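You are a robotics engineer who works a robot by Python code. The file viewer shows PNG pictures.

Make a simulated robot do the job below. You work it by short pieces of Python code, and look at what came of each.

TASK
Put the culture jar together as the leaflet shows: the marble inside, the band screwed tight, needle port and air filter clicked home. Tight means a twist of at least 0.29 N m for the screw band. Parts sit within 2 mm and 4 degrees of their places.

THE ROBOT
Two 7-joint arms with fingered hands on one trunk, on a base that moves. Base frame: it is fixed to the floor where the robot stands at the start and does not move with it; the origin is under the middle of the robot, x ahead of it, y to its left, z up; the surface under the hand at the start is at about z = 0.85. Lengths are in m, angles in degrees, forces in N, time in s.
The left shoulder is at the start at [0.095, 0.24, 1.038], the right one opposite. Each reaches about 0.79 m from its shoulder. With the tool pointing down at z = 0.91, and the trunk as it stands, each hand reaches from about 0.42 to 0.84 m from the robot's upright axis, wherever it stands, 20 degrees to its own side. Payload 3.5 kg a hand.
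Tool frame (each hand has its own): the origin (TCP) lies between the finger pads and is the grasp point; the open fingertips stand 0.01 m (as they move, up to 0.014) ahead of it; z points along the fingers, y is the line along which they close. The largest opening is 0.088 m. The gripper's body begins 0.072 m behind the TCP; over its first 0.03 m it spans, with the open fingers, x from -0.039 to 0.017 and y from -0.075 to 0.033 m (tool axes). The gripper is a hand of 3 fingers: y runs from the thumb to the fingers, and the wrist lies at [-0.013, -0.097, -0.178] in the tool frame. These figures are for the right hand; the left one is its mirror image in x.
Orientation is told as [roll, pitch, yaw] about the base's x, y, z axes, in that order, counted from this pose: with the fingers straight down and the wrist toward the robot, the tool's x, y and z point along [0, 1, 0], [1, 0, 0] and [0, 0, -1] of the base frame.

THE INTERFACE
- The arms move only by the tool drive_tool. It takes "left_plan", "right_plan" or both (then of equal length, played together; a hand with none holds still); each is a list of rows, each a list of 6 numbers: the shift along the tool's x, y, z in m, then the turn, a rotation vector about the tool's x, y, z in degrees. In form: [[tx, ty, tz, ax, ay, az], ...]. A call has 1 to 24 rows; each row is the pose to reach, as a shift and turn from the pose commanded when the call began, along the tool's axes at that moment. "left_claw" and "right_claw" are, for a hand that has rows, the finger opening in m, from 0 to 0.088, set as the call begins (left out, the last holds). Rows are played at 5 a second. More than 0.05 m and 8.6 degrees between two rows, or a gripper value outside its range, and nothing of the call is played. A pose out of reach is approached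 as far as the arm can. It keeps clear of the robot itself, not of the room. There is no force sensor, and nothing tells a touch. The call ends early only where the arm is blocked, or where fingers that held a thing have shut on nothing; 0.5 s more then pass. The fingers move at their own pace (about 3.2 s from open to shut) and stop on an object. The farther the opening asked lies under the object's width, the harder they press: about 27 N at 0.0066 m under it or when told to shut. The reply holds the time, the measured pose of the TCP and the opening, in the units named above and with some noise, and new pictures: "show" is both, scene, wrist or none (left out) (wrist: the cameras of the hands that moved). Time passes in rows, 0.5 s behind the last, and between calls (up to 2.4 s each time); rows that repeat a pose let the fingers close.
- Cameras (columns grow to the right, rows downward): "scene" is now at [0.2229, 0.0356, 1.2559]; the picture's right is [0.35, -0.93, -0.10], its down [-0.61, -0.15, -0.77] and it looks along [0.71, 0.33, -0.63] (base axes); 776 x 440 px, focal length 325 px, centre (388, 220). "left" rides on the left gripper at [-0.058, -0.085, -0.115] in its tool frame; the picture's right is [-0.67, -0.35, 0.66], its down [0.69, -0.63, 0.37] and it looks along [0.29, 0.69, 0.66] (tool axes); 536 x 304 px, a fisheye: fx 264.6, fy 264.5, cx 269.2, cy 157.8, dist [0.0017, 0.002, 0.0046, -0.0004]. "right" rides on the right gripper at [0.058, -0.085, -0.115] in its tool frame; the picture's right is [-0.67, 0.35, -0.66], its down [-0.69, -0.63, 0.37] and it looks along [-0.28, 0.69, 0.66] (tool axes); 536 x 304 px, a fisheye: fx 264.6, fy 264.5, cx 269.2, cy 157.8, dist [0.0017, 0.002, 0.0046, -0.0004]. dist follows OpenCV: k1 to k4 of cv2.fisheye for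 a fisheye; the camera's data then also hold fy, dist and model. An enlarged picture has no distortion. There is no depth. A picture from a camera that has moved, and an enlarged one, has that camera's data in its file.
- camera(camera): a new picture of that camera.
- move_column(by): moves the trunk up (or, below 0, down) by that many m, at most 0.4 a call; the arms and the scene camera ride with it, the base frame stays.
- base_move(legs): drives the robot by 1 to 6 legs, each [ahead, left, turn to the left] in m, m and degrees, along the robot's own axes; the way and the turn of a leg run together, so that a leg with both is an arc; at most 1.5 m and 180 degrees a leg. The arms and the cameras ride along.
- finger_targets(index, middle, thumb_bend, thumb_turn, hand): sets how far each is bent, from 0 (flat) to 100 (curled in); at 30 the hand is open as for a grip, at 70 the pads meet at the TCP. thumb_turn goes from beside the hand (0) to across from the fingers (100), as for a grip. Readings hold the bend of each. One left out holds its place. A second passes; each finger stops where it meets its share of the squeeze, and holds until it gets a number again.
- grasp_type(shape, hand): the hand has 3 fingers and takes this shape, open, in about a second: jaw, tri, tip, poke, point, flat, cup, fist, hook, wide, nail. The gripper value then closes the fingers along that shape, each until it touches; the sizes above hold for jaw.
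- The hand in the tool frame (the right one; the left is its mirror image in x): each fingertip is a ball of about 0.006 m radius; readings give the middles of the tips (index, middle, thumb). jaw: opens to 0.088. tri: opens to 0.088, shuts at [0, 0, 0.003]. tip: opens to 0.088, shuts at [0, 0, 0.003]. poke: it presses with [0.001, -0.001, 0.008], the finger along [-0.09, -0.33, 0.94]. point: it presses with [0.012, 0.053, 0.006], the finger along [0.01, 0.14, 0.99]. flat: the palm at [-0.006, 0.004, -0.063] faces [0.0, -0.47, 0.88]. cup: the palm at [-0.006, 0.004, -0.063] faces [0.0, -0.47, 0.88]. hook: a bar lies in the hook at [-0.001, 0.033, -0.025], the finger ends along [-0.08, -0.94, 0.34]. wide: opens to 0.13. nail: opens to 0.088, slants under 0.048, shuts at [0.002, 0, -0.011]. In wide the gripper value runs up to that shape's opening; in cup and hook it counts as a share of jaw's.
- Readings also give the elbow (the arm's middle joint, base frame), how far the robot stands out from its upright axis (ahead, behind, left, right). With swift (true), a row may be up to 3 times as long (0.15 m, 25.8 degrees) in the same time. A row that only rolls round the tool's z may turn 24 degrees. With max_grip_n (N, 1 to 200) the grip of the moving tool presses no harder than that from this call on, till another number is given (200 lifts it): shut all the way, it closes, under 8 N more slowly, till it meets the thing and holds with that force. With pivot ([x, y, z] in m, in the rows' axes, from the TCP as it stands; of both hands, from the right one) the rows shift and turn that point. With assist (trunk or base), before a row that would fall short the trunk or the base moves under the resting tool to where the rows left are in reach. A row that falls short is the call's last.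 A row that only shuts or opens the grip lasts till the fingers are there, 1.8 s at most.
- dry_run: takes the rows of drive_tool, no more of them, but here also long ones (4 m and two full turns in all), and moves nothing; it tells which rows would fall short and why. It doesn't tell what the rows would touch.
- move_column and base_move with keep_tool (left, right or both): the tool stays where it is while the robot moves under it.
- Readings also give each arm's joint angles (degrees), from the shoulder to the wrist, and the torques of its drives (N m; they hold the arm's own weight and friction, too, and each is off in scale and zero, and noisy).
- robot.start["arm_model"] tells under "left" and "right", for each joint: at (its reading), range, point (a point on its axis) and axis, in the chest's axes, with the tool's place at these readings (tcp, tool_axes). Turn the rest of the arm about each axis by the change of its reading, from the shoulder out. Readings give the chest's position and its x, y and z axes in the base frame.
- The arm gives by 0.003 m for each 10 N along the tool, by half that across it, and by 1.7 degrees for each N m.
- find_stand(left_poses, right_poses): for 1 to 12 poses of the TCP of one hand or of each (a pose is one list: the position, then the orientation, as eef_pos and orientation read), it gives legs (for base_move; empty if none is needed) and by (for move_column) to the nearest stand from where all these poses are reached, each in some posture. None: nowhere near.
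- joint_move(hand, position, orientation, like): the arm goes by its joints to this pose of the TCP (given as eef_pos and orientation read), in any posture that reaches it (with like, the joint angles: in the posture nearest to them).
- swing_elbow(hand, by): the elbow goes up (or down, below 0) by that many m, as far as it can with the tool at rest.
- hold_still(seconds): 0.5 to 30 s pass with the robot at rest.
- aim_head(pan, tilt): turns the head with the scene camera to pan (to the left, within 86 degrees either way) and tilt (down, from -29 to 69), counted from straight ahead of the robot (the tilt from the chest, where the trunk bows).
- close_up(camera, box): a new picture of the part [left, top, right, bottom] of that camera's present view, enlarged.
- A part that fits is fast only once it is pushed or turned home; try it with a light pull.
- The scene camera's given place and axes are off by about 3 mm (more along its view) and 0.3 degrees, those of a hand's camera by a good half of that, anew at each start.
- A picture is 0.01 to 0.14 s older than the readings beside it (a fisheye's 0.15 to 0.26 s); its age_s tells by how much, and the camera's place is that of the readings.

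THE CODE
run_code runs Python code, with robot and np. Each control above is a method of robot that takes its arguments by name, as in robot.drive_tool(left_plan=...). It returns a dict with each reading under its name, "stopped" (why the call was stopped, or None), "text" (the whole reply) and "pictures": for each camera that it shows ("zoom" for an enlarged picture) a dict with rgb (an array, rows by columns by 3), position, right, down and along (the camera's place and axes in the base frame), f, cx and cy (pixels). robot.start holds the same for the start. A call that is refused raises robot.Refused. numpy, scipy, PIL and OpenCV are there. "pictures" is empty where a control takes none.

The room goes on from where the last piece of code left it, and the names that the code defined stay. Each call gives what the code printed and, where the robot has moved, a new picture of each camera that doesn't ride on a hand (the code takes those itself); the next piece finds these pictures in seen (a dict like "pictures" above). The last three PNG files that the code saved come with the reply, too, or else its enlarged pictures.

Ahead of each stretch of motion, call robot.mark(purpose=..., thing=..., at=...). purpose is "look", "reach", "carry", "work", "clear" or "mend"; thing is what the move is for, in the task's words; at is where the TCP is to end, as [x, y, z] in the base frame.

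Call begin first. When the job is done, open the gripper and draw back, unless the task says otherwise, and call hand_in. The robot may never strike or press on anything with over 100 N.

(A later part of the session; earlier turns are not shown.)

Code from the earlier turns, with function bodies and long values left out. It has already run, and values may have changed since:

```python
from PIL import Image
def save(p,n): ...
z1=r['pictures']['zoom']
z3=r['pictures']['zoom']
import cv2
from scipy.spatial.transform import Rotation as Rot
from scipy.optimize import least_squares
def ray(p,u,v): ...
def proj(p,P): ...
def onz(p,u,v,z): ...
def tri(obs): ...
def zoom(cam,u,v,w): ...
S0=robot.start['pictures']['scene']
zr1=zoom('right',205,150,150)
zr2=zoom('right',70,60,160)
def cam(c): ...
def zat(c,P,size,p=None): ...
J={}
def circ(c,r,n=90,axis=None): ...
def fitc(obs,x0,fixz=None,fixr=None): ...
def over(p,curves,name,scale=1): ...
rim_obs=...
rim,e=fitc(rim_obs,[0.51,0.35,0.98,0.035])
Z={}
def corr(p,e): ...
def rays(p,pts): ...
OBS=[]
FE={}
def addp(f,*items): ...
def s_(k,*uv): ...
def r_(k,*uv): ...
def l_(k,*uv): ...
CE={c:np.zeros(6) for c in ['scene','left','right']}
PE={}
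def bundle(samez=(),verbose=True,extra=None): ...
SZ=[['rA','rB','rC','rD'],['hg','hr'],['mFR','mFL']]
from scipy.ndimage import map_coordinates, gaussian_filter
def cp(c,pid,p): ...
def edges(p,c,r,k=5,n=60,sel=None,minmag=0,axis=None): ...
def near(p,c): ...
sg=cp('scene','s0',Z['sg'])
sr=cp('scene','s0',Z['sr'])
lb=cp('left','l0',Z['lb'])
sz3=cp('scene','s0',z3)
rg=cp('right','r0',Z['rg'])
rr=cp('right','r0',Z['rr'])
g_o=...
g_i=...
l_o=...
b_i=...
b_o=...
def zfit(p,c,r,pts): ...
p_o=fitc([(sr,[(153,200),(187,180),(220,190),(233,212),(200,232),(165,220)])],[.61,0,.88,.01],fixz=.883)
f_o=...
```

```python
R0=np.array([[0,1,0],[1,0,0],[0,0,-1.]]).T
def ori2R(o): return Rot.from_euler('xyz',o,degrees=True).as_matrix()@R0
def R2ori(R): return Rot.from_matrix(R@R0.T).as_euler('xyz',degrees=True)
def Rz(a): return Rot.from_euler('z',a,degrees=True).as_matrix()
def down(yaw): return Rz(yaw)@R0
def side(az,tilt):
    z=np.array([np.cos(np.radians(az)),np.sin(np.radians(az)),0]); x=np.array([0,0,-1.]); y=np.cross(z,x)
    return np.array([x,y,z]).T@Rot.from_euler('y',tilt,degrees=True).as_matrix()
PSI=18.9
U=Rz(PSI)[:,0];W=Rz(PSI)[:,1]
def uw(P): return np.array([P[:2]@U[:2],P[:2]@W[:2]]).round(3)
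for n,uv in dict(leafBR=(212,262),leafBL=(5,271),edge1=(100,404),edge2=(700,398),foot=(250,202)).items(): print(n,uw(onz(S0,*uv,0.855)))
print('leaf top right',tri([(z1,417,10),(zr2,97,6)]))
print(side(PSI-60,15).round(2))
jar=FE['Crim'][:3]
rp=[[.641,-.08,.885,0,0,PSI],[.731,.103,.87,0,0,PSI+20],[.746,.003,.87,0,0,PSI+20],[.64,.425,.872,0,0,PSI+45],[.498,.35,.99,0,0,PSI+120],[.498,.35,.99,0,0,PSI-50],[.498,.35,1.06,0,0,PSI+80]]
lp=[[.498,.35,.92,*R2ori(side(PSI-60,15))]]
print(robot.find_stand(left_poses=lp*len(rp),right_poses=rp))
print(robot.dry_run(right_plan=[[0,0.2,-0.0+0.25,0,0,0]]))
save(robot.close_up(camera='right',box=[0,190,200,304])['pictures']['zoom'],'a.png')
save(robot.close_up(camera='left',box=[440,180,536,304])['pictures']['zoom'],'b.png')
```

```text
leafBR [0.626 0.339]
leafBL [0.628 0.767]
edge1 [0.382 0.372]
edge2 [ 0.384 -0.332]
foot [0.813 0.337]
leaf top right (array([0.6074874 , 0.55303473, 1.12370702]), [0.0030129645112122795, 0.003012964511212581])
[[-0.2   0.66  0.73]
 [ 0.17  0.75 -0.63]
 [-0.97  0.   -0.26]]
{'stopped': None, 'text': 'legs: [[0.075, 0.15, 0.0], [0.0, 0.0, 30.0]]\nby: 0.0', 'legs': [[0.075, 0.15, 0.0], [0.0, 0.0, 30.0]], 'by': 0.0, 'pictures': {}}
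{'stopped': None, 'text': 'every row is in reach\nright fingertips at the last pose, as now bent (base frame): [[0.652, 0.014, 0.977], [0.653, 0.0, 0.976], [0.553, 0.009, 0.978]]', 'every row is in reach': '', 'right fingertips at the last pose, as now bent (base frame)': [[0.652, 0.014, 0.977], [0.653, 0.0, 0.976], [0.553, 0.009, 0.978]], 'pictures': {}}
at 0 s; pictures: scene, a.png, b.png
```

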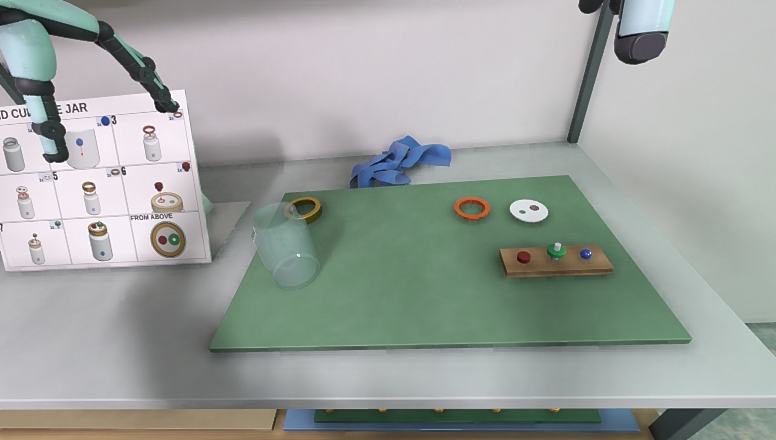

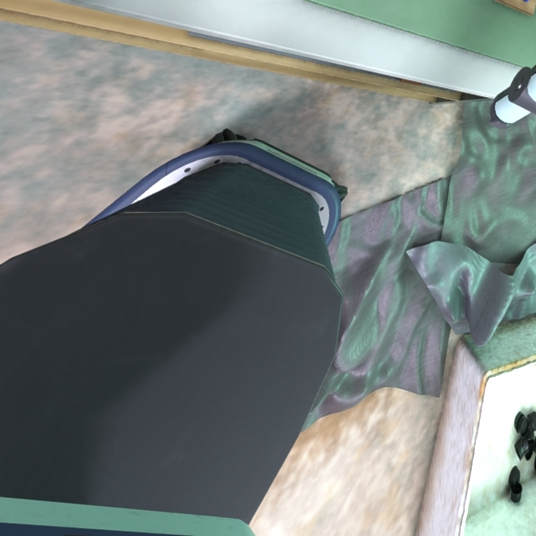

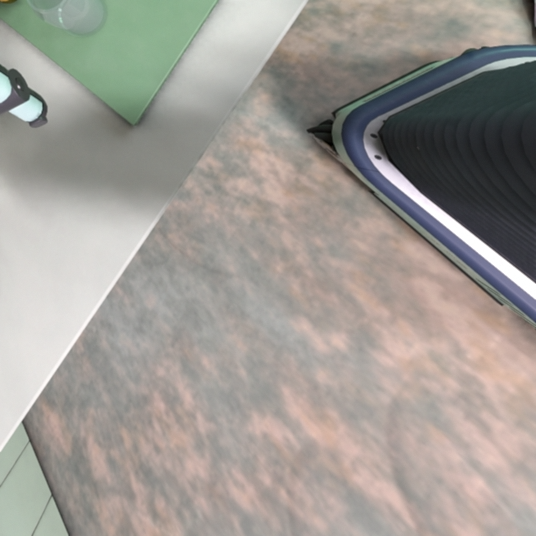

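```python
AM=robot.start['arm_model']
def fk(h,q):
    m=AM[h]; R=np.eye(3); t=np.zeros(3); pts=[];axs=[]
    for a,p,q0,qq in zip(m['axis'],m['point'],m['at'],q):
        a=np.array(a)/np.linalg.norm(a); p=np.array(p)
        pts.append(R@p+t); axs.append(R@a)
        Rj=Rot.from_rotvec(a*np.radians(qq-q0)).as_matrix()
        t=R@(p-Rj@p)+t; R=R@Rj
    return R@np.array(m['tcp'])+t, R@np.array(m['tool_axes']).T, np.array(pts), np.array(axs)
def chest(st): return np.array(st['chest position']),np.array(st['chest axes']).T
def fkw(h,q,ch):
    P,R,pts,axs=fk(h,q); c,M=ch
    return c+M@P, M@R, c+pts@M.T, axs@M.T
def jac(h,q,ch):
    P,R,pts,axs=fkw(h,q,ch); return np.vstack([np.cross(axs,P-pts).T,axs.T]),P,R,pts
def ik(h,P,R,q,ch,it=40):
    q=np.array(q,float); rg_=np.array(AM[h]['range'])
    for _ in range(it):
        Jm,Pc,Rc,pts=jac(h,q,ch); e=np.r_[P-Pc,0.2*Rot.from_matrix(R@Rc.T).as_rotvec()]
        if np.linalg.norm(e)<2e-4: break
        Jm=Jm*np.array([1,1,1,.2,.2,.2])[:,None]
        w=np.ones(7)
        for _2 in range(3):
            Jw=Jm*w; dq=np.degrees(Jw.T@np.linalg.solve(Jw@Jw.T+1e-5*np.eye(6),e)); dq*=min(1,10/np.abs(dq).max())
            bad=((q+dq)<rg_[:,0])|((q+dq)>rg_[:,1])
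            if not bad.any(): break
            w[bad]=0
        q=np.clip(q+dq,rg_[:,0],rg_[:,1])
    return q,np.linalg.norm(e),pts
ch0=chest(robot.start)
def chest_at(x,y,hd,dz=0): return np.array([x,y,dz])+Rz(hd)@ch0[0], Rz(hd)@ch0[1]
def simpath(h,q,ch,poses,n=10):
    for P,R in poses:
        P0,Rr,_,_=fkw(h,q,ch); rv=Rot.from_matrix(R@Rr.T).as_rotvec(); worst=0
        for s in np.linspace(0,1,n+1)[1:]:
            q,e,pts=ik(h,P0+s*(np.array(P)-P0),Rot.from_rotvec(rv*s).as_matrix()@Rr,q,ch); worst=max(worst,e)
        print(np.round(P,3),R2ori(R).round(0),'q',q.round(0),'err %.3f'%worst,'elbow uwz',uw(pts[3]),pts[3][2].round(2))
    return q
b=0.07*U+0.13*W; print(b)
ch=chest_at(b[0],b[1],PSI+6)
qr=robot.start['right_joint angles']
simpath('right',qr,ch,[([.641,-.08,.885],down(PSI)),([.498,.35,1.0],down(PSI+70)),([.731,.103,.87],down(PSI+40)),([.746,.003,.87],down(PSI+40)),([.64,.425,.872],down(PSI+60))]+[([.498,.35,.985],down(PSI+a)) for a in (90,120,150,120,90,60,30,0,-30,-60,-90)])
ql=robot.start['left_joint angles']
for az in(-45,-65,-85): simpath('left',ql,ch,[([.498,.35,.92],side(PSI+az,15))],20)
# shelf
pr_=cam('right'); pl_=cam('left')
for z in (1.3,1.35,1.4,1.5): print(z,[uw(onz(pl_,*uv,z)) for uv in [(50,128),(120,0)]],[uw(onz(pr_,*uv,z)) for uv in [(385,0),(428,63)]])
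print(ray(pl_,50,128),ray(pl_,120,0),ray(pr_,385,0),ray(pr_,428,63))
```

```text
[0.02411671 0.14566532 0.        ]
[ 0.641 -0.08   0.885] [ 0.  0. 19.] q [ 119.  122. -115.  120. -117.   52. -159.] err 0.000 elbow uwz [ 0.217 -0.384] 1.12
[0.498 0.35  1.   ] [ 0.  0. 89.] q [ 144.   65. -113.  111.  -84.   38. -169.] err 0.072 elbow uwz [ 0.425 -0.221] 1.23
[0.731 0.103 0.87 ] [ 0.  0. 59.] q [ 129.   85. -131.   99.  -96.   25. -171.] err 0.061 elbow uwz [ 0.385 -0.297] 1.19
[0.746 0.003 0.87 ] [ 0.  0. 59.] q [ 131.   93. -139.  101. -100.   19. -171.] err 0.066 elbow uwz [ 0.35  -0.334] 1.16
[0.64  0.425 0.872] [ 0.  0. 79.] q [ 125.   42. -118.   76.  -81.   25. -172.] err 0.075 elbow uwz [ 0.496 -0.127] 1.15
[0.498 0.35  0.985] [  0.   0. 109.] q [ 146.   65. -119.  116.  -90.   25. -172.] err 0.102 elbow uwz [ 0.421 -0.221] 1.23
[0.498 0.35  0.985] [  0.   0. 139.] q [ 149.   37. -139.   81. -146.  -74.  -78.] err 0.121 elbow uwz [ 0.432 -0.072] 1.27
[0.498 0.35  0.985] [  0.   0. 169.] q [ 141.   31. -131.   65. -144. -104.  -82.] err 0.000 elbow uwz [ 0.457 -0.044] 1.23
[0.498 0.35  0.985] [  0.   0. 139.] q [ 149.   37. -139.   81. -146.  -74.  -78.] err 0.000 elbow uwz [ 0.433 -0.073] 1.27
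[0.498 0.35  0.985] [  0.   0. 109.] q [ 159.   38. -147.   96. -145.  -46.  -71.] err 0.000 elbow uwz [ 0.397 -0.078] 1.3
[0.498 0.35  0.985] [ 0.  0. 79.] q [ 165.   39. -147.  107. -161.  -20.  -43.] err 0.005 elbow uwz [ 0.371 -0.08 ] 1.32
[0.498 0.35  0.985] [ 0.  0. 49.] q [ 166.   38. -139.  112.  -77.   25. -123.] err 0.034 elbow uwz [ 0.363 -0.076] 1.33
[0.498 0.35  0.985] [ 0.  0. 19.] q [ 170.   28. -139.  109.  -79.   42.  -97.] err 0.000 elbow uwz [ 0.341 -0.022] 1.33
[0.498 0.35  0.985] [  0.   0. -11.] q [ 169.   18. -140.   99.  -70.   63.  -89.] err 0.000 elbow uwz [0.334 0.027] 1.32
[0.498 0.35  0.985] [  0.   0. -41.] q [ 166.   10. -143.   84.  -61.   86.  -84.] err 0.000 elbow uwz [0.342 0.067] 1.29
[0.498 0.35  0.985] [  0.   0. -71.] q [ 158.    6. -147.   67.  -61.  113.  -79.] err 0.000 elbow uwz [0.372 0.083] 1.26
[0.498 0.35  0.92 ] [-75.   0.  64.] q [-59. 147.  80. 123.  54. -47. 170.] err 0.125 elbow uwz [0.326 0.569] 1.16
[0.498 0.35  0.92 ] [-75.   0.  44.] q [-57. 147.  74. 122.  39. -32. 171.] err 0.090 elbow uwz [0.325 0.569] 1.16
[0.498 0.35  0.92 ] [-75.   0.  24.] q [-62. 147.  74. 116.  28. -12. 163.] err 0.069 elbow uwz [0.328 0.573] 1.15
1.3 [array([0.63 , 0.274]), array([0.65 , 0.146])] [array([ 1.674, -0.664]), array([ 1.728, -1.219])]
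1.35 [array([1.258, 0.491]), array([1.326, 0.035])] [array([0.129, 0.052]), array([0.121, 0.132])]
1.4 [array([1.885, 0.708]), array([ 2.003, -0.076])] [array([-1.417,  0.768]), array([-1.486,  1.482])]
1.5 [array([3.139, 1.142]), array([ 3.356, -0.298])] [array([-4.507,  2.199]), array([-4.701,  4.183])]
[0.78583378 0.61385813 0.07512295] [0.9834068  0.16619361 0.07273753] [ 0.99417487 -0.10370738 -0.02934453] [ 0.9324795  -0.36043736 -0.02380973]
at 0 s; pictures: none, as the robot has not moved
```

```python
def margin(h,q):
    rg_=np.array(AM[h]['range']); return min((q-rg_[:,0]).min(),(rg_[:,1]-q).min())
def scan(h,P,R,ch,n=40,seed=0,show=True):
    rs=np.random.RandomState(seed); rg_=np.array(AM[h]['range']); out=[]
    for i in range(n):
        q,e,pts=ik(h,np.array(P),R,rs.uniform(rg_[:,0],rg_[:,1])*0.8,ch,60)
        if e<1e-3: out.append((np.sign(q[5]),pts[3][2],margin(h,q),q,pts[3]))
    best={}
    for o in out:
        k=(o[0],round(o[1]/0.08))
        if k not in best or o[2]>best[k][2]: best[k]=o
    if show:
        for k in sorted(best):
            o=best[k]
            if o[2]>3: print('   ',o[3].round(0),'m %.0f'%o[2],'elbow',uw(o[4]),o[1].round(2))
    return out
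import time; t=time.time()
for P,y in [([.641,-.08,.885],0),([.731,.103,.87],30),([.64,.425,.872],45),([.498,.35,.99],120),([.498,.35,.99],70),([.498,.35,.99],20),([.498,.35,.99],-40)]:
    print(P,y); scan('right',P,down(PSI+y),ch,25)
for az in(-45,-80):
    print(az); scan('left',[.498,.35,.92],side(PSI+az,15),ch,30)
print(time.time()-t)
```

```text
[0.641, -0.08, 0.885] 0
    [  14.   61.   31.  117.   95. -112.   54.] m 27 elbow [ 0.255 -0.36 ] 0.9
    [ -1.  78.  29. 116.  94. -87.  52.] m 28 elbow [ 0.225 -0.395] 0.99
    [-25.  94.  39. 115.  93. -64.  51.] m 29 elbow [ 0.215 -0.398] 1.08
    [-29.  95.  42. 115.  93. -62.  50.] m 29 elbow [ 0.215 -0.397] 1.08
    [105.   7. 102. 120.  85. 124.  43.] m 24 elbow [ 0.5  -0.01] 1.04
    [  98.  121.  -96.  120. -113.   47. -156.] m 16 elbow [ 0.22  -0.379] 1.14
[0.731, 0.103, 0.87] 30
    [  53.   37.   13.   90.   85. -120.   26.] m 44 elbow [ 0.42  -0.221] 0.87
    [ 52.  56.  -7.  90.  93. -98.  26.] m 54 elbow [ 0.404 -0.288] 0.93
    [ 107.   -3.  102.   91.  -10. -114.  -51.] m 20 elbow [0.483 0.037] 1.03
    [-58. 141.  54.  80. 139. -34.  -5.] m 6 elbow [ 0.392 -0.278] 1.15
    [-54. 142.  48.  80. 144. -31. -10.] m 5 elbow [ 0.394 -0.271] 1.16
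    [ 76.   3.  59.  91. 113. 143.  65.] m 21 elbow [ 0.465 -0.033] 0.9
    [102.  -4.  95.  91.  96. 120.  54.] m 19 elbow [0.482 0.033] 1.01
[0.64, 0.425, 0.872] 45
    [  77.   -4.   11.   67.   45. -110.   16.] m 19 elbow [0.45  0.024] 0.91
    [ 81.  19. -27.  68.  73. -94.  31.] m 42 elbow [ 0.491 -0.068] 0.94
    [ 91.  32. -56.  68.  88. -75.  35.] m 55 elbow [ 0.508 -0.106] 1.01
    [134. -18. 142.  68. -56. -66. -52.] m 5 elbow [0.405 0.136] 1.12
    [  84.   25.  -38.   68. -151.   87.  163.] m 9 elbow [ 0.499 -0.087] 0.97
[0.498, 0.35, 0.99] 120
    [  86.   20.  -15.   80.  149. -151.   19.] m 13 elbow [ 0.5   -0.066] 0.98
    [  99.   41.  -51.   81.  150. -106.  -16.] m 14 elbow [ 0.507 -0.139] 1.07
    [ 102.   44.  -57.   81.  152. -101.  -20.] m 12 elbow [ 0.505 -0.145] 1.08
    [ 149.  -20.  138.   80.  -22. -150.  -70.] m 3 elbow [0.362 0.15 ] 1.17
    [  88.   27.  -25.   80. -134.  134.   86.] m 30 elbow [ 0.506 -0.094] 1.0
    [118.  49. -83.  81. -64.  85.  93.] m 52 elbow [ 0.49 -0.15] 1.15
    [119.  49. -86.  81. -62.  84.  92.] m 51 elbow [ 0.487 -0.149] 1.16
[0.498, 0.35, 0.99] 70
    [  77.   11.   -6.  103.  122. -160.   67.] m 4 elbow [ 0.477 -0.042] 0.92
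    [  77.   16.  -10.  103.  117. -149.   60.] m 15 elbow [ 0.483 -0.062] 0.93
    [ 93.  47. -44. 104. 114. -94.  39.] m 40 elbow [ 0.498 -0.178] 1.05
    [102.  54. -59. 104. 116. -79.  33.] m 40 elbow [ 0.489 -0.195] 1.1
    [  84.   36.  -29.  103. -142.  113.  152.] m 20 elbow [ 0.5   -0.143] 0.99
[0.498, 0.35, 0.99] 20
    [  89.   32.  -37.  111.  108. -143.  117.] m 21 elbow [ 0.507 -0.114] 1.01
    [ 104.   46.  -57.  112.  104. -114.  109.] m 32 elbow [ 0.503 -0.153] 1.09
    [ 85.  25. -30. 111. 152. 161. 162.] m 3 elbow [ 0.501 -0.088] 0.97
[0.498, 0.35, 0.99] -40
code12:24: RuntimeWarning: divide by zero encountered in scalar divide
  Jw=Jm*w; dq=np.degrees(Jw.T@np.linalg.solve(Jw@Jw.T+1e-5*np.eye(6),e)); dq*=min(1,10/np.abs(dq).max())
    [ 128.   34.  -85.   95. -145.  137. -104.] m 19 elbow [ 0.481 -0.063] 1.19
-45
    [ 25.  -9. -28. 129.  -5. -77. 115.] m 14 elbow [0.211 0.315] 0.75
    [  81.   42.  -77.  131.   29. -114. -151.] m 13 elbow [0.416 0.511] 0.97
    [  93.   43.  -89.  132.   35. -116. -138.] m 12 elbow [0.433 0.502] 1.02
    [ 33.   4. -34. 130. 129.  85. -96.] m 14 elbow [0.251 0.376] 0.75
    [ 41.  15. -40. 130. 128.  93. -85.] m 14 elbow [0.293 0.43 ] 0.78
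    [ 67.  37. -64. 131. 131. 110. -58.] m 13 elbow [0.387 0.507] 0.9
-80
    [ 32.  -2.  -6. 124.  57. -80.  81.] m 20 elbow [0.253 0.359] 0.76
    [ 36.  16. -16. 124.  54. -67.  94.] m 20 elbow [0.272 0.444] 0.77
    [ 46.  39. -33. 124.  41. -49. 119.] m 20 elbow [0.308 0.543] 0.84
    [  92.   63.  -91.  126.   -7.  -42. -162.] m 10 elbow [0.379 0.583] 1.05
    [ 81.  62. -78. 126. 161.  40. -18.] m 3 elbow [0.368 0.591] 1.01
4.370278596878052
at 0 s; pictures: none, as the robot has not moved
```

```python
def nullcurve(h,P,R,q,ch,step=6,N=70):
    # follow the self-motion both ways ignoring nothing (limits clip)
    out=[]
    for sgn in (1,-1):
        qq=np.array(q,float); prev=None
        for i in range(N):
            Jm,_,_,_=jac(h,qq,ch); n=np.linalg.svd(Jm)[2][-1]
            n=n*sgn if prev is None else n*np.sign(n@prev)
            prev=n
            q2=qq+step*n
            if margin(h,q2)<0: break
            qq,e,pts=ik(h,np.array(P),R,q2,ch,10)
            if e>1e-3: break
            out.append((qq.copy(),pts[3].copy()))
    return out
def allsol(h,P,R,ch,n=14):
    sol=[]
    for o in scan(h,P,R,ch,n,show=False):
        if any(np.abs(o[3]-s[0]).max()<8 for s in sol): continue
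        sol+= [(o[3],o[4])]+nullcurve(h,P,R,o[3],ch)
    return sol
def summ(h,P,R,ch):
    sol=allsol(h,P,R,ch); s=''
    c,M=ch
    for br in(-1,1):
        a=[x for x in sol if np.sign(x[0][5])==br and margin(h,x[0])>6 and abs(x[0][5])>15 and x[0][1]>10 and x[0][0]>-10]
        if a:
            z=[x[1][2] for x in a]; bq=max(a,key=lambda x:margin(h,x[0]))
            s+=' | br%+d elbow z %.2f-%.2f best %s z%.2f'%(br,min(z),max(z),bq[0].round(0).astype(int),bq[1][2])
    return s
import warnings; warnings.filterwarnings('ignore')
for dz in (0,0.13):
    ch=chest_at(b[0],b[1],PSI+6,dz); print('dz',dz)
    for y in (150,120,90,60,30,0,-30,-60): print(' jar',y,summ('right',[.498,.35,.985],down(PSI+y),ch))
    for P,y in [([.641,-.08,.885],0),([.641,-.08,.885],30),([.731,.103,.87],50),([.746,.003,.87],50),([.64,.425,.872],60)]: print(P,y,summ('right',P,down(PSI+y),ch))
    for az in(-50,-70,-90): print('left',az,summ('left',[.498,.35,.92],side(PSI+az,15),ch))
```

```text
dz 0
 jar 150  | br-1 elbow z 1.21-1.24 best [ 140   32 -129   65 -146 -104  -82] z1.23 | br+1 elbow z 1.03-1.24 best [118  38 -84  65 -73 114  52] z1.14
 jar 120  | br-1 elbow z 0.97-1.27 best [  88   29  -28   80  144 -130    2] z1.00 | br+1 elbow z 0.97-1.27 best [103  44 -58  81 -89 100  97] z1.09
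 jar 90  | br-1 elbow z 0.93-1.22 best [  83   31  -25   95  123 -119   26] z0.98 | br+1 elbow z 0.95-1.29 best [  87   39  -34   96 -124  107  132] z1.01
 jar 60  | br-1 elbow z 0.92-1.30 best [  81   31  -25  107  108 -123   60] z0.97 | br+1 elbow z 0.97-1.00 best [  83   34  -28  107 -152  118  159] z0.98
 jar 30  | br-1 elbow z 0.95-1.32 best [  88   36  -37  112  103 -129   99] z1.01 | br+1 elbow z 1.05-1.32 best [ 116   54  -75  113 -129   86 -139] z1.16
 jar 0  | br-1 elbow z 1.04-1.32 best [ 112   43  -67  110  111 -123  136] z1.13 | br+1 elbow z 1.12-1.32 best [ 136   47  -96  110 -125   91 -108] z1.23
 jar -30  | br+1 elbow z 1.16-1.31 best [ 136   37  -95  100 -128  115  -96] z1.23
 jar -60  | br-1 elbow z 1.18-1.21 best [ 130   29  -90   85  154 -146 -159] z1.19 | br+1 elbow z 1.18-1.29 best [ 138   28 -101   85 -123  130  -86] z1.22
[0.641, -0.08, 0.885] 0  | br-1 elbow z 0.82-1.28 best [ -9  85  31 116  94 -76  52] z1.03 | br+1 elbow z 0.91-1.28 best [126  15 120 120  88  95  44] z1.15
[0.641, -0.08, 0.885] 30  | br-1 elbow z 0.84-1.27 best [-10  87  30 105 118 -70   5] z1.04 | br+1 elbow z 0.87-1.27 best [  11   68   31  106 -128  100  135] z0.93
[0.731, 0.103, 0.87] 50  | br-1 elbow z 0.88-1.16 best [  56   54   -5   80  106 -103    4] z0.93 | br+1 elbow z 0.88-1.18 best [ 104   82 -100   82  -63   49  128] z1.12
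[0.746, 0.003, 0.87] 50  | br-1 elbow z 0.89-1.16 best [  50   59    5   73  113 -109   -6] z0.94 | br+1 elbow z 0.91-1.16 best [ 77  88 -66  75 -72  66 113] z1.08
[0.64, 0.425, 0.872] 60  | br-1 elbow z 0.94-1.15 best [ 97  34 -66  62 107 -66  10] z1.04 | br+1 elbow z 0.95-1.17 best [ 122   33 -119   62  -42   37  143] z1.14
left -50  | br-1 elbow z 0.76-1.22 best [ 35  10 -33 131   6 -84 135] z0.76 | br+1 elbow z 0.77-1.21 best [ 36  12 -34 131 138  84 -92] z0.77
left -70  | br-1 elbow z 0.76-1.21 best [ 33  11 -19 128  37 -70 104] z0.76 | br+1 elbow z 0.99-1.20 best [ 128   46 -132  129  138   75   23] z1.18
left -90  | br-1 elbow z 0.77-1.19 best [ 37  11  -8 118  72 -74  79] z0.77 | br+1 elbow z 0.77-1.19 best [  47   40  -30  119 -139   43 -107] z0.85
dz 0.13
 jar 150  | br-1 elbow z 1.06-1.31 best [  82   23  -38   68  149 -138  -30] z1.09 | br+1 elbow z 1.07-1.31 best [107  36 -88  69 -72  98  54] z1.21
 jar 120  | br-1 elbow z 1.01-1.34 best [  71   22  -26   84  127 -127   -9] z1.04 | br+1 elbow z 1.02-1.34 best [  84   39  -53   84 -103   95   96] z1.12
 jar 90  | br-1 elbow z 0.98-1.36 best [  64   24  -24   99  106 -114   13] z1.01 | br+1 elbow z 1.00-1.36 best [  74   39  -42   99 -125   90  134] z1.07
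 jar 60  | br-1 elbow z 0.96-1.35 best [  57   14  -18  110   84 -126   44] z0.97 | br+1 elbow z 1.03-1.34 best [ 127   51 -115  111 -109   27 -143] z1.31
 jar 30  | br-1 elbow z 0.96-1.40 best [  59   16  -27  114   73 -134   80] z0.97 | br+1 elbow z 0.96-1.40 best [ 131   45 -116  116 -134   50 -100] z1.33
 jar 0  | br+1 elbow z 1.05-1.40 best [ 134   36 -115  113 -131   72  -81] z1.34
 jar -30  | br+1 elbow z 1.23-1.39 best [ 130   29 -109  102 -127   96  -74] z1.31
 jar -60  | br-1 elbow z 1.20-1.26 best [ 112   24  -87   88  136 -143 -153] z1.22 | br+1 elbow z 1.22-1.35 best [ 126   23 -105   88 -124  116  -68] z1.28
[0.641, -0.08, 0.885] 0  | br-1 elbow z 0.89-1.26 best [ -5  89   1 113  68 -48  55] z1.16 | br+1 elbow z 0.89-1.26 best [  -4   98   -7  113 -135   39 -139] z1.20
[0.641, -0.08, 0.885] 30  | br-1 elbow z 0.91-1.26 best [ -3  87   1 102 108 -43  -9] z1.15 | br+1 elbow z 0.91-1.26 best [  82  107 -104  105  -52   18  132] z1.25
[0.731, 0.103, 0.87] 50  | br-1 elbow z 0.96-1.20 best [ 46  47  -7  74  94 -86 -13] z1.01 | br+1 elbow z 0.96-1.24 best [ 86  73 -95  75 -57  36 122] z1.18
[0.746, 0.003, 0.87] 50  | br-1 elbow z 0.97-1.23 best [ 42  46  10  67  98 -99 -24] z1.00 | br+1 elbow z 0.98-1.23 best [ 71  80 -78  68 -56  49 103] z1.16
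[0.64, 0.425, 0.872] 60  | br-1 elbow z 1.02-1.19 best [ 93  29 -84  54 112 -44  -5] z1.13 | br+1 elbow z 1.02-1.21 best [ 107   27 -116   53  -45   29  141] z1.18
left -50  | br-1 elbow z 0.87-1.21 best [ 21  12 -37 116 -17 -52 135] z0.87 | br+1 elbow z 0.87-1.21 best [ 21  12 -37 116 135  53 -72] z0.87
left -70  | br-1 elbow z 0.87-1.21 best [ 20  12 -24 114  30 -40  85] z0.87 | br+1 elbow z 0.94-1.21 best [  95   45 -117  115  124   73   10] z1.15
left -90  | br-1 elbow z 0.88-1.21 best [ 29  19 -21 104  76 -45  53] z0.89 | br+1 elbow z 0.88-1.21 best [  36   34  -36  105 -124   26 -130] z0.93
at 0 s; pictures: none, as the robot has not moved
```

```python
ST=dict(robot.start)
def upd(r):
    for k,v in r.items():
        if k not in('pictures','text'): ST[k]=v
    if r['stopped']: print('STOPPED:',r['stopped'])
    return r
robot.mark(purpose='reach',thing='culture jar',at=[0.498,0.35,0.92])
r=upd(robot.move_column(by=0.10)); print(r['text'])
```

```text
clock: 1.8
left_eef_pos: [0.3913, 0.3612, 1.2625]
left_orientation: [0.1, 0.0, -0.1]
left_width: 0.0876
left_shape: jaw
left_bend: [30.0, 30.0, 30.0, 97.0]
left_fingertips: [[-0.0055, 0.0491, 0.0025], [0.0089, 0.05, 0.0028], [0.0002, -0.0502, 0.0008]]
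left_joint angles: [26.2, 117.8, 20.6, 107.3, 142.0, -100.4, 62.9]
left_joint torques: [5.14, 10.97, 4.72, -4.2, -0.17, 0.2, -0.04]
left_elbow: [0.0735, 0.4991, 1.3101]
right_eef_pos: [0.4078, 0.0109, 1.3249]
right_orientation: [-0.1, 0.0, 0.0]
right_width: 0.0876
right_shape: jaw
right_bend: [30.0, 30.0, 30.0, 97.0]
right_fingertips: [[0.0048, 0.0485, 0.0024], [-0.0091, 0.0498, 0.0037], [-0.0002, -0.0503, 0.0011]]
right_joint angles: [153.3, 46.1, -89.9, 88.7, -103.0, 106.8, -140.4]
right_joint torques: [7.26, 3.49, 4.28, -4.69, -0.32, -0.23, 0.0]
right_elbow: [0.2205, -0.2721, 1.4415]
trunk travel left (down, up): [-0.233, 0.221]
robot x, y, heading: [-0.0002, 0.0018, -0.2]
stands out: [0.471, 0.23, 0.577, 0.33]
chest position: [0.0129, 0.0014, 1.1573]
chest axes: [[0.9912, -0.0002, -0.1325], [0.0, 1.0, -0.0014], [0.1325, 0.0013, 0.9912]]
head pan, tilt: [21.5, 24.2]
at 2 s; pictures: scene
```

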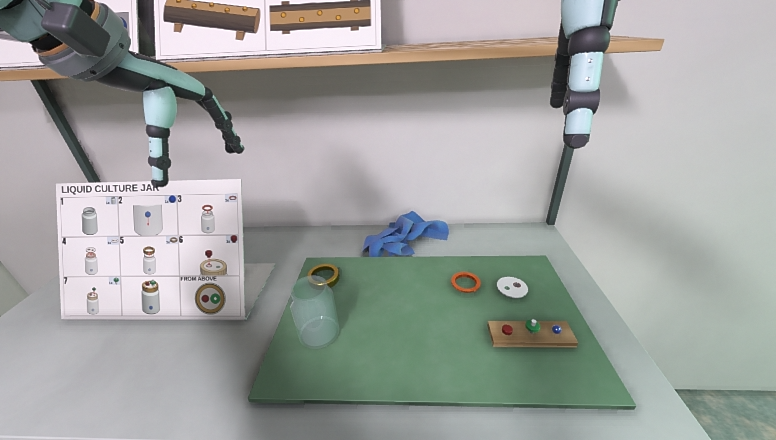

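```python
save(robot.close_up(camera='scene',box=[50,175,200,255])['pictures']['zoom'],'a.png')
ch1=chest(ST)
def chest_at(x,y,hd,dz=0): return np.array([x,y,dz])+Rz(hd)@ch1[0], Rz(hd)@ch1[1]
for (u_,w_,hd) in [(0.11,0.13,6),(0.11,0.17,0)]:
    b=u_*U+w_*W; ch=chest_at(b[0],b[1],PSI+hd); print(b)
    for y in (130,90,60,30,0): print(' jar',y,summ('right',[.498,.35,.985],down(PSI+y),ch))
    for P,y in [([.641,-.08,.885],10),([.746,.003,.87],30),([.64,.425,.872],60)]: print(P,y,summ('right',P,down(PSI+y),ch))
    for az in(-50,-70,-90): print('left',az,summ('left',[.498,.35,.92],side(PSI+az,15),ch))
Z['s1r']=zoom('scene',520,315,140); save(Z['s1r'],'b.png')
Z['s1j']=zoom('scene',318,302,175); save(Z['s1j'],'c.png')
```

```text
[0.06196013 0.15862201 0.        ]
 jar 130  | br-1 elbow z 1.02-1.32 best [  69   19  -27   77  136 -134  -13] z1.04 | br+1 elbow z 1.03-1.32 best [ 96  40 -82  78 -72  84  81] z1.19
 jar 90  | br-1 elbow z 0.98-1.36 best [  61   26  -29   97  107 -109   13] z1.02 | br+1 elbow z 0.99-1.36 best [ 114   49 -108   99  -54   36  133] z1.28
 jar 60  | br-1 elbow z 0.96-1.34 best [  53   13  -20  108   87 -126   46] z0.96 | br+1 elbow z 1.03-1.34 best [ 126   46 -120  110 -100   22 -144] z1.33
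 jar 30  | br-1 elbow z 0.97-1.39 best [  56   17  -30  113   77 -133   84] z0.98 | br+1 elbow z 0.96-1.39 best [ 126   43 -115  115 -129   48 -101] z1.33
 jar 0  | br-1 elbow z 1.03-1.40 best [  82   33  -63  111   92 -129  138] z1.12 | br+1 elbow z 1.20-1.39 best [ 128   34 -114  111 -128   71  -83] z1.33
[0.641, -0.08, 0.885] 10  | br-1 elbow z 0.88-1.25 best [ -8  86   0 111  81 -49  35] z1.13 | br+1 elbow z 0.88-1.25 best [  88  107 -116  113 -123   20 -143] z1.24
[0.746, 0.003, 0.87] 30  | br-1 elbow z 0.94-1.22 best [ 30  52  -1  79  89 -82   0] z1.00 | br+1 elbow z 0.94-1.24 best [  86   82 -111   81  -49   24  136] z1.21
[0.64, 0.425, 0.872] 60  | br-1 elbow z 1.02-1.18 best [ 86  26 -82  53 112 -46  -4] z1.12 | br+1 elbow z 1.02-1.20 best [ 100   24 -116   52  -44   30  141] z1.18
left -50  | br-1 elbow z 0.86-1.22 best [ 15  12 -39 118 -13 -55 134] z0.86 | br+1 elbow z 0.86-1.22 best [ 14  11 -38 118 138  55 -75] z0.86
left -70  | br-1 elbow z 0.86-1.22 best [ 14  13 -26 115  30 -42  88] z0.86 | br+1 elbow z 0.94-1.21 best [  89   44 -118  117  126   72   11] z1.15
left -90  | br-1 elbow z 0.87-1.21 best [ 21  16 -19 106  76 -50  55] z0.87 | br+1 elbow z 0.87-1.21 best [  28   31  -34  106 -125   31 -132] z0.91
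[0.04900343 0.19646543 0.        ]
 jar 130  | br-1 elbow z 1.03-1.31 best [  71   17  -28   73  139 -138  -16] z1.05 | br+1 elbow z 1.04-1.31 best [ 99  36 -86  74 -68  87  73] z1.20
 jar 90  | br-1 elbow z 0.98-1.35 best [  65   28  -35   94  112 -103    6] z1.04 | br+1 elbow z 1.00-1.35 best [ 109   47 -101   96  -59   43  127] z1.26
 jar 60  | br-1 elbow z 0.97-1.33 best [  56   18  -24  106   90 -118   40] z0.98 | br+1 elbow z 1.01-1.33 best [  62   30  -36  107 -151  101  158] z1.03
 jar 30  | br-1 elbow z 0.97-1.39 best [  56   16  -30  112   77 -129   77] z0.98 | br+1 elbow z 0.96-1.39 best [ 126   42 -116  113 -127   43 -105] z1.33
 jar 0  | br-1 elbow z 1.00-1.40 best [  78   30  -58  111   88 -129  129] z1.10 | br+1 elbow z 1.04-1.40 best [ 128   34 -114  111 -128   67  -86] z1.33
[0.641, -0.08, 0.885] 10  | br-1 elbow z 0.90-1.24 best [  8  70   1 102  87 -68  22] z1.05 | br+1 elbow z 0.90-1.24 best [  10   56   11  102 -145   85  152] z0.99
[0.746, 0.003, 0.87] 30  | br-1 elbow z 0.97-1.19 best [ 42  55 -18  67  97 -74 -10] z1.03 | br+1 elbow z 0.97-1.22 best [  82   73 -102   68  -49   34  125] z1.18
[0.64, 0.425, 0.872] 60  | br-1 elbow z 1.05-1.19 best [ 87  21 -82  46 119 -49 -14] z1.12 | br+1 elbow z 1.04-1.19 best [  97   20 -108   45  -51   38  134] z1.15
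left -50  | br-1 elbow z 0.86-1.22 best [ 15  12 -41 118 -19 -62 144] z0.86 | br+1 elbow z 0.86-1.22 best [ 13  10 -40 118 128  60 -72] z0.86
left -70  | br-1 elbow z 0.86-1.21 best [ 11  11 -26 118  19 -44  96] z0.86 | br+1 elbow z 0.90-1.22 best [  92   41 -121  119  127   84    8] z1.16
left -90  | br-1 elbow z 0.87-1.21 best [ 17  13 -17 110  66 -50  60] z0.87 | br+1 elbow z 0.86-1.21 best [  86   51 -114  111  113   48   29] z1.15
at 2 s; pictures: a.png, b.png, c.png
```

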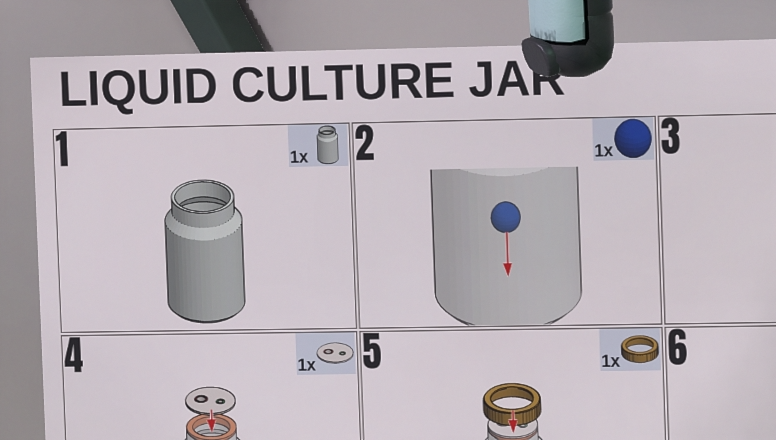

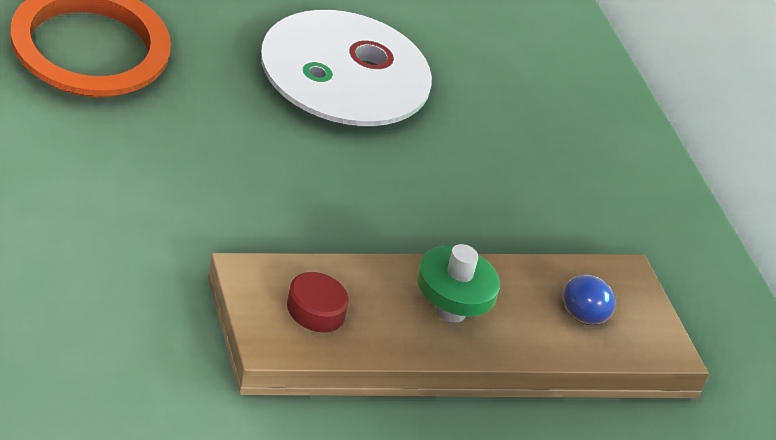

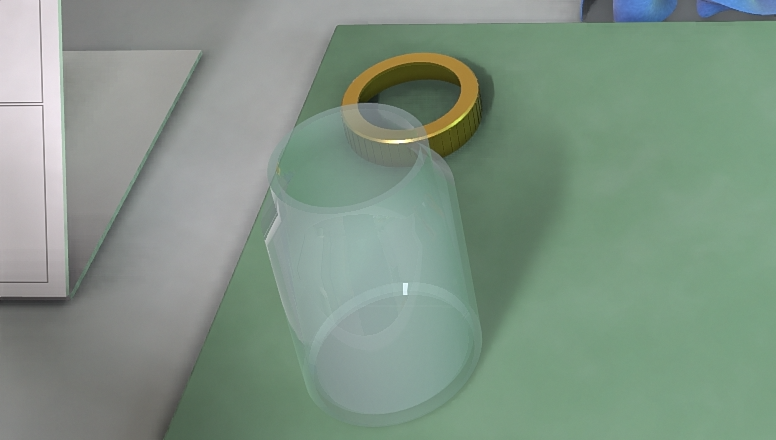

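```python
for (u_,w_,hd) in [(0.10,0.17,12)]:
    b=u_*U+w_*W; ch=chest_at(b[0],b[1],PSI+hd); print(b)
    for y in (150,130,90,60,30,0): print(' jar',y,summ('right',[.498,.35,.985],down(PSI+y),ch))
    for P,y in [([.641,-.08,.885],10),([.746,.003,.87],30),([.64,.425,.872],85),([.64,.425,.872],95)]: print(P,y,summ('right',P,down(PSI+y),ch))
    for az in(-50,-70,-90): print('left',az,summ('left',[.498,.35,.92],side(PSI+az,15),ch))
S1=lambda k,*uv:('scene','s1',Z[k],uv)
addp('rA',S1('s1r',213,254));addp('rB',S1('s1r',646,256));addp('rC',S1('s1r',708,373));addp('rD',S1('s1r',243,371))
addp('marble',S1('s1r',589,299));addp('ftop',S1('s1r',464.5,254));addp('hg',S1('s1r',318,72));addp('hr',S1('s1r',371.5,54));addp('mFL',S1('s1j',337,25))
bundle(SZ)
```

```text
[0.03954257 0.19322625 0.        ]
 jar 150  | br-1 elbow z 1.06-1.32 best [  72   37  -42   79  155 -132  -32] z1.09 | br+1 elbow z 1.05-1.31 best [ 94  49 -83  79 -76 100  56] z1.20
 jar 130  | br-1 elbow z 1.01-1.33 best [  64   36  -30   87  141 -127  -16] z1.05 | br+1 elbow z 1.01-1.33 best [  71   46  -46   87 -105  108   82] z1.10
 jar 90  | br-1 elbow z 0.95-1.31 best [  51   29  -14  105  113 -123   19] z0.98 | br+1 elbow z 0.98-1.35 best [  58   47  -33  106 -124   95  131] z1.05
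 jar 60  | br-1 elbow z 0.93-1.34 best [  45   21  -10  116   95 -133   49] z0.95 | br+1 elbow z 0.93-1.34 best [ 123   63 -121  118 -105   26 -148] z1.32
 jar 30  | br-1 elbow z 0.94-1.38 best [  48   25  -21  122   84 -139   86] z0.96 | br+1 elbow z 0.93-1.38 best [ 129   55 -125  123 -134   45  -97] z1.34
 jar 0  | br+1 elbow z 1.05-1.40 best [ 131   46 -123  121 -131   67  -78] z1.35
[0.641, -0.08, 0.885] 10  | br-1 elbow z 0.89-1.24 best [ -8  50  33 106  86 -88  18] z0.98 | br+1 elbow z 0.89-1.25 best [ 79  16 113 108  99 127  30] z1.07
[0.746, 0.003, 0.87] 30  | br-1 elbow z 0.95-1.20 best [ 22  55  12  75  93 -85  -7] z1.00 | br+1 elbow z 0.95-1.23 best [ 71  91 -97  77 -44  30 123] z1.19
[0.64, 0.425, 0.872] 85  | br-1 elbow z 1.02-1.19 best [ 72  31 -50  47 116 -76 -33] z1.07 | br+1 elbow z 1.02-1.19 best [ 86  36 -90  48 -62  58 102] z1.13
[0.64, 0.425, 0.872] 95  | br-1 elbow z 1.05-1.16 best [ 77  28 -56  35 129 -82 -48] z1.09 | br+1 elbow z 1.05-1.16 best [ 86  31 -89  36 -61  71  83] z1.12
left -50  | br-1 elbow z 0.88-1.19 best [  90   22 -111  108   19  -99 -126] z1.12 | br+1 elbow z 0.88-1.20 best [ 47  21 -69 108 130  76 -44] z0.94
left -70  | br-1 elbow z 0.87-1.22 best [ 30  16 -44 106  12 -39 116] z0.89 | br+1 elbow z 0.94-1.22 best [  93   30 -116  107  133   68   13] z1.15
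left -90  | br-1 elbow z 0.89-1.21 best [ 41  25 -47  97  65 -25  70] z0.93 | br+1 elbow z 0.89-1.21 best [ 79  38 -98  98 114  27  33] z1.10
  big scene s0 Crim 4.7
  big left l0 Crim 2.6
  big right r0 Crim 2.5
cost 22.20237066427724
scene [-3.1  0.7  3.4] [-0.02 -0.15 -0.14]
left [ 0.1  0.4 -2.1] [ 0.1   0.04 -0.19]
right [1.1 0.  3.1] [-0.04 -0.04  0.17]
Crim [0.4982 0.35   0.9839 0.0323]
ftop [ 0.6272 -0.0373  0.9021]
hg [0.7381 0.0134 0.8701]
hr [ 0.7554 -0.006   0.8701]
mFL [0.6989 0.5149 0.8618]
mFR [ 0.9005 -0.0686  0.8618]
marble [ 0.6414 -0.08    0.8805]
ptop [0.6123 0.0054 0.8833]
rA [0.6262 0.0411 0.8738]
rB [ 0.6748 -0.1006  0.8739]
rC [ 0.6283 -0.1162  0.8738]
rD [0.5792 0.0255 0.8739]
at 2 s; pictures: none, as the robot has not moved
```

```python
robot.mark(purpose='reach',thing='culture jar',at=[0.498,0.35,0.92])
r=upd(robot.base_move(legs=[[0.09,0.177,31]])); print(r['text'])
r=upd(robot.aim_head(pan=-28,tilt=42)); print(r['text']); print({k:v for k,v in r['pictures']['scene'].items() if k!='rgb'})
```

```text
clock: 4.3
left_eef_pos: [0.1895, 0.7012, 1.2644]
left_orientation: [0.1, 0.0, 30.9]
left_width: 0.0876
left_shape: jaw
left_bend: [30.0, 30.0, 30.0, 97.0]
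left_fingertips: [[-0.0055, 0.0491, 0.0025], [0.0089, 0.05, 0.0028], [0.0002, -0.0502, 0.0008]]
left_joint angles: [26.6, 117.6, 20.7, 107.4, 142.1, -100.9, 63.3]
left_joint torques: [4.57, 12.11, 4.71, -3.87, -0.17, 0.31, -0.02]
left_elbow: [-0.1519, 0.6579, 1.3094]
right_eef_pos: [0.3841, 0.4094, 1.3278]
right_orientation: [0.0, 0.1, 31.0]
right_width: 0.0876
right_shape: jaw
right_bend: [30.0, 30.0, 30.0, 97.0]
right_fingertips: [[0.0048, 0.0485, 0.0024], [-0.0091, 0.0498, 0.0037], [-0.0002, -0.0503, 0.0011]]
right_joint angles: [153.4, 46.3, -89.8, 88.7, -102.8, 107.0, -140.5]
right_joint torques: [7.0, 4.18, 4.42, -4.41, -0.37, -0.32, 0.08]
right_elbow: [0.3705, 0.0732, 1.4405]
trunk travel left (down, up): [-0.233, 0.221]
robot x, y, heading: [0.0376, 0.1925, 31.0]
stands out: [0.469, 0.255, 0.579, 0.33]
chest position: [0.0507, 0.1998, 1.1569]
chest axes: [[0.8499, 0.5101, -0.1322], [-0.5149, 0.8573, -0.0022], [0.1123, 0.0699, 0.9912]]
head pan, tilt: [21.5, 24.2]
clock: 5.9
left_eef_pos: [0.1907, 0.7011, 1.2648]
left_orientation: [0.1, -0.1, 30.9]
left_width: 0.0876
left_shape: jaw
left_bend: [30.0, 30.0, 30.0, 97.0]
left_fingertips: [[-0.0055, 0.0491, 0.0025], [0.0089, 0.05, 0.0028], [0.0002, -0.0502, 0.0008]]
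left_joint angles: [26.6, 117.5, 20.7, 107.3, 142.1, -101.0, 63.3]
left_joint torques: [4.89, 11.49, 4.5, -4.21, -0.23, 0.22, -0.05]
left_elbow: [-0.1519, 0.6579, 1.3094]
right_eef_pos: [0.3844, 0.4078, 1.3278]
right_orientation: [0.0, 0.1, 31.0]
right_width: 0.0876
right_shape: jaw
right_bend: [30.0, 30.0, 30.0, 97.0]
right_fingertips: [[0.0048, 0.0485, 0.0024], [-0.0091, 0.0498, 0.0037], [-0.0002, -0.0503, 0.0011]]
right_joint angles: [153.4, 46.2, -89.8, 88.6, -102.8, 107.0, -140.6]
right_joint torques: [6.72, 3.54, 4.35, -4.78, -0.33, -0.27, 0.03]
right_elbow: [0.3705, 0.0732, 1.4405]
trunk travel left (down, up): [-0.233, 0.221]
robot x, y, heading: [0.0376, 0.1923, 31.0]
stands out: [0.469, 0.255, 0.578, 0.331]
chest position: [0.0508, 0.1988, 1.1562]
chest axes: [[0.8499, 0.5101, -0.132], [-0.5148, 0.8573, -0.0013], [0.1125, 0.069, 0.9912]]
head pan, tilt: [-27.9, 41.9]
{'position': array([0.1753, 0.2278, 1.3612]), 'right': array([ 0.0569, -0.9964,  0.0629]), 'down': array([-0.7464, -0.0843, -0.6601]), 'along': array([ 0.663 , -0.0094, -0.7485]), 'f': 325.2, 'cx': 388.0, 'cy': 220.0, 'age_s': 0.029}
at 6 s; pictures: scene
```

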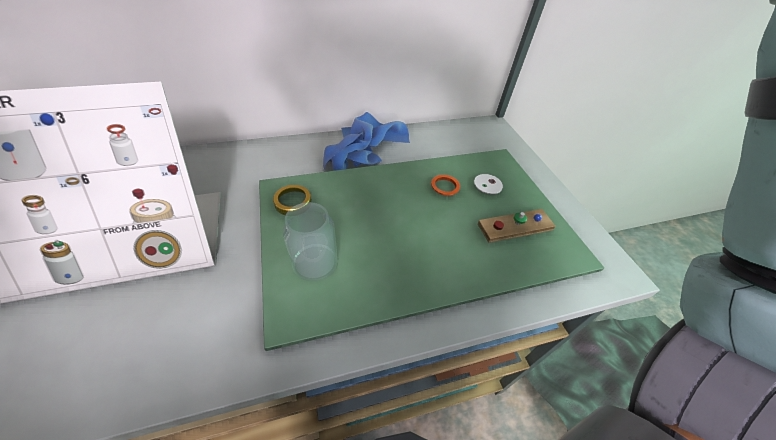

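```python
Z['s2r']=zoom('scene',495,207,135); Z['s2j']=zoom('scene',305,232,175)
Z['r2j']=zat('right',[.498,.35,.94],0.2); Z['r2r']=zat('right',[.68,.0,.87],0.26); Z['l2j']=zat('left',[.498,.35,.94],0.2)
FE['Cgi']=g_i[0].copy();FE['Cgo']=g_o[0].copy();FE['Clid']=l_o[0].copy();FE['Cbi']=b_i[0].copy()
def feats(names=None):
    out=[]
    for f,X in FE.items():
        if names and f not in names: continue
        out.append(circ(X[:3],X[3],40) if f[0]=='C' else X[None])
    return out
def pair(files,name):
    ims=[np.array(Image.open(f)) for f in files]; H=max(i.shape[0] for i in ims)
    Image.fromarray(np.hstack([np.pad(i,((0,H-i.shape[0]),(0,0),(0,0))) for i in ims])).save(name)
over(cp('scene','s2',Z['s2r']),feats(),'a.png');over(cp('scene','s2',Z['s2j']),feats(),'b.png')
over(cp('right','r2',Z['r2j']),feats(),'/tmp/1.png');over(cp('right','r2',Z['r2r']),feats(),'/tmp/2.png');over(cp('left','l2',Z['l2j']),feats(),'/tmp/3.png')
pair(['/tmp/1.png','/tmp/2.png','/tmp/3.png'],'c.png')
```

```text
at 6 s; pictures: 2.png, 3.png, c.png
```

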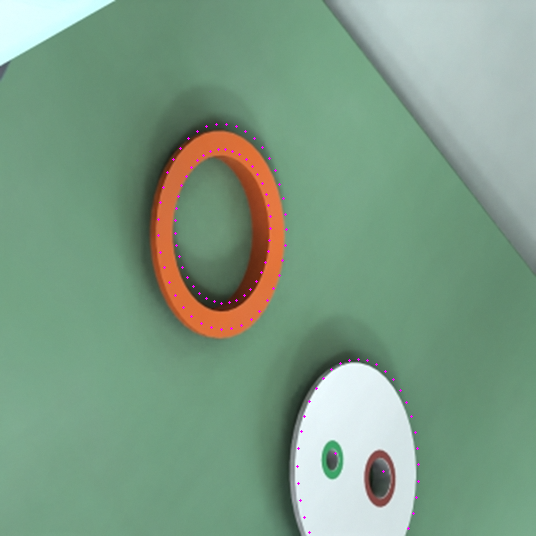

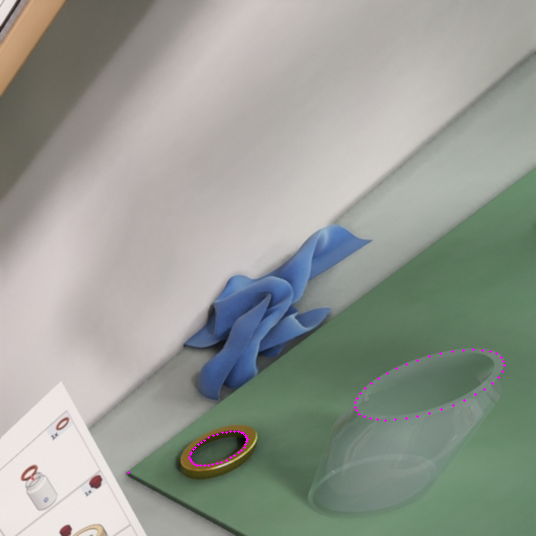

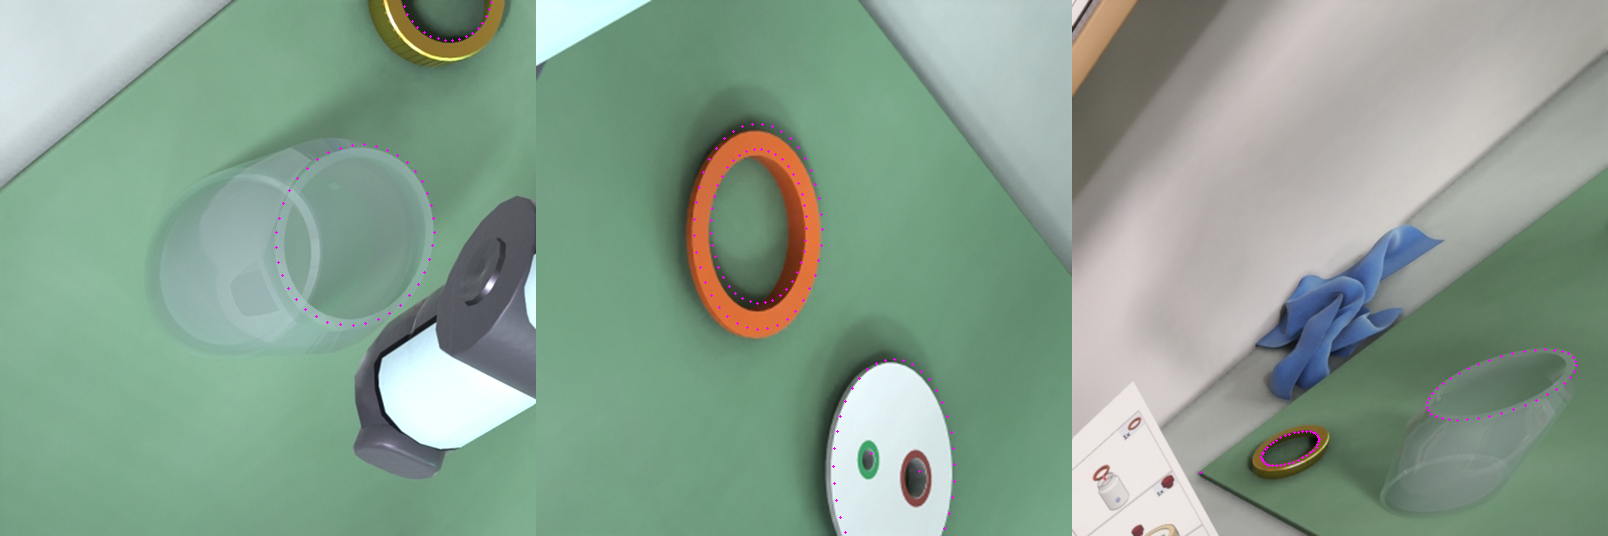

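```python
def ov(p,curves=(),scale=1,col=(255,0,255)):
    im=p['rgb'].copy()
    if scale!=1: im=cv2.resize(im,None,fx=scale,fy=scale,interpolation=cv2.INTER_CUBIC)
    for C in curves:
        C=np.atleast_2d(C)
        if ((C-p['position'])@p['along']).min()<0.005: continue
        for u,v in proj(p,C):
            if abs(u)<5000 and abs(v)<5000: cv2.circle(im,(int(round((u+.5)*scale-.5)),int(round((v+.5)*scale-.5))),1 if len(C)>1 else 2,col,-1)
    return im
def show(name,*ims):
    ims=[i['rgb'] if isinstance(i,dict) else i for i in ims]; H=max(i.shape[0] for i in ims)
    Image.fromarray(np.hstack([np.pad(i,((0,H-i.shape[0]),(0,0),(0,0))) for i in ims])).save(name)
def snap(p,X,rad=12,k=3,n=48,sel=None):
    # find the 2D shift that best lays the predicted circle on edges, then pick edge points
    P=circ(X[:3],X[3],n); uv=proj(p,P); t=np.roll(uv,-1,0)-np.roll(uv,1,0); nr=np.c_[t[:,1],-t[:,0]]; nr/=np.linalg.norm(nr,axis=1)[:,None]
    im=gaussian_filter(p['rgb'].astype(float),(1.2,1.2,0)); gy,gx=np.gradient(im,axis=(0,1)); H,W_=im.shape[:2]
    m=np.array([sel is None or sel(P[i],uv[i]) for i in range(n)])
    best=(-1,0,0)
    for dx in range(-rad,rad+1):
        for dy in range(-rad,rad+1):
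            q=np.round(uv+[dx,dy]).astype(int); ok=m&(q[:,0]>=0)&(q[:,1]>=0)&(q[:,0]<W_)&(q[:,1]<H)
            g=np.linalg.norm(gx[q[ok,1],q[ok,0]]*nr[ok,:1]+gy[q[ok,1],q[ok,0]]*nr[ok,1:],axis=1)
            sc=np.sqrt(g).sum()
            if sc>best[0]: best=(sc,dx,dy)
    p2=dict(p); p2['cx']+=best[1]; p2['cy']+=best[2]
    return edges(p2,X[:3],X[3],k=k,n=n,sel=sel),best[1:]
def addc(f,c,pid,p,**kw):
    pts,sh=snap(cp(c,pid,p),FE[f],**kw); print(f,pid,len(pts),sh)
    OBS.append((c,pid,p,f,pts)); return pts
def dots(p,pts):
    im=(p['rgb'] if isinstance(p,dict) else p).copy()
    for u,v in pts: cv2.circle(im,(int(round(u)),int(round(v))),1,(255,255,0),-1)
    return im
OBS[:]=[o for o in OBS if o[3]!='Crim']
ims=[]
for f,c,pid,k in [('Crim','scene','s0','z3'),('Crim','left','l0','Jl'),('Crim','right','r0','Jr'),('Crim','scene','s1','s1j'),('Crim','scene','s2','s2j'),('Crim','right','r2','r2j')]:
    ims.append(dots(Z[k],addc(f,c,pid,Z[k],rad=8)))
show('a.png',*ims[:3]);show('b.png',*ims[3:]); show('c.png',ov(cp('scene','s2',Z['s2r']),feats()))
```

```text
Crim s0 43 (0, 0)
Crim l0 40 (-1, 0)
Crim r0 44 (0, 0)
Crim s1 46 (0, 0)
Crim s2 40 (-1, -1)
Crim r2 44 (-1, 3)
at 6 s; pictures: a.png, c.png
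```

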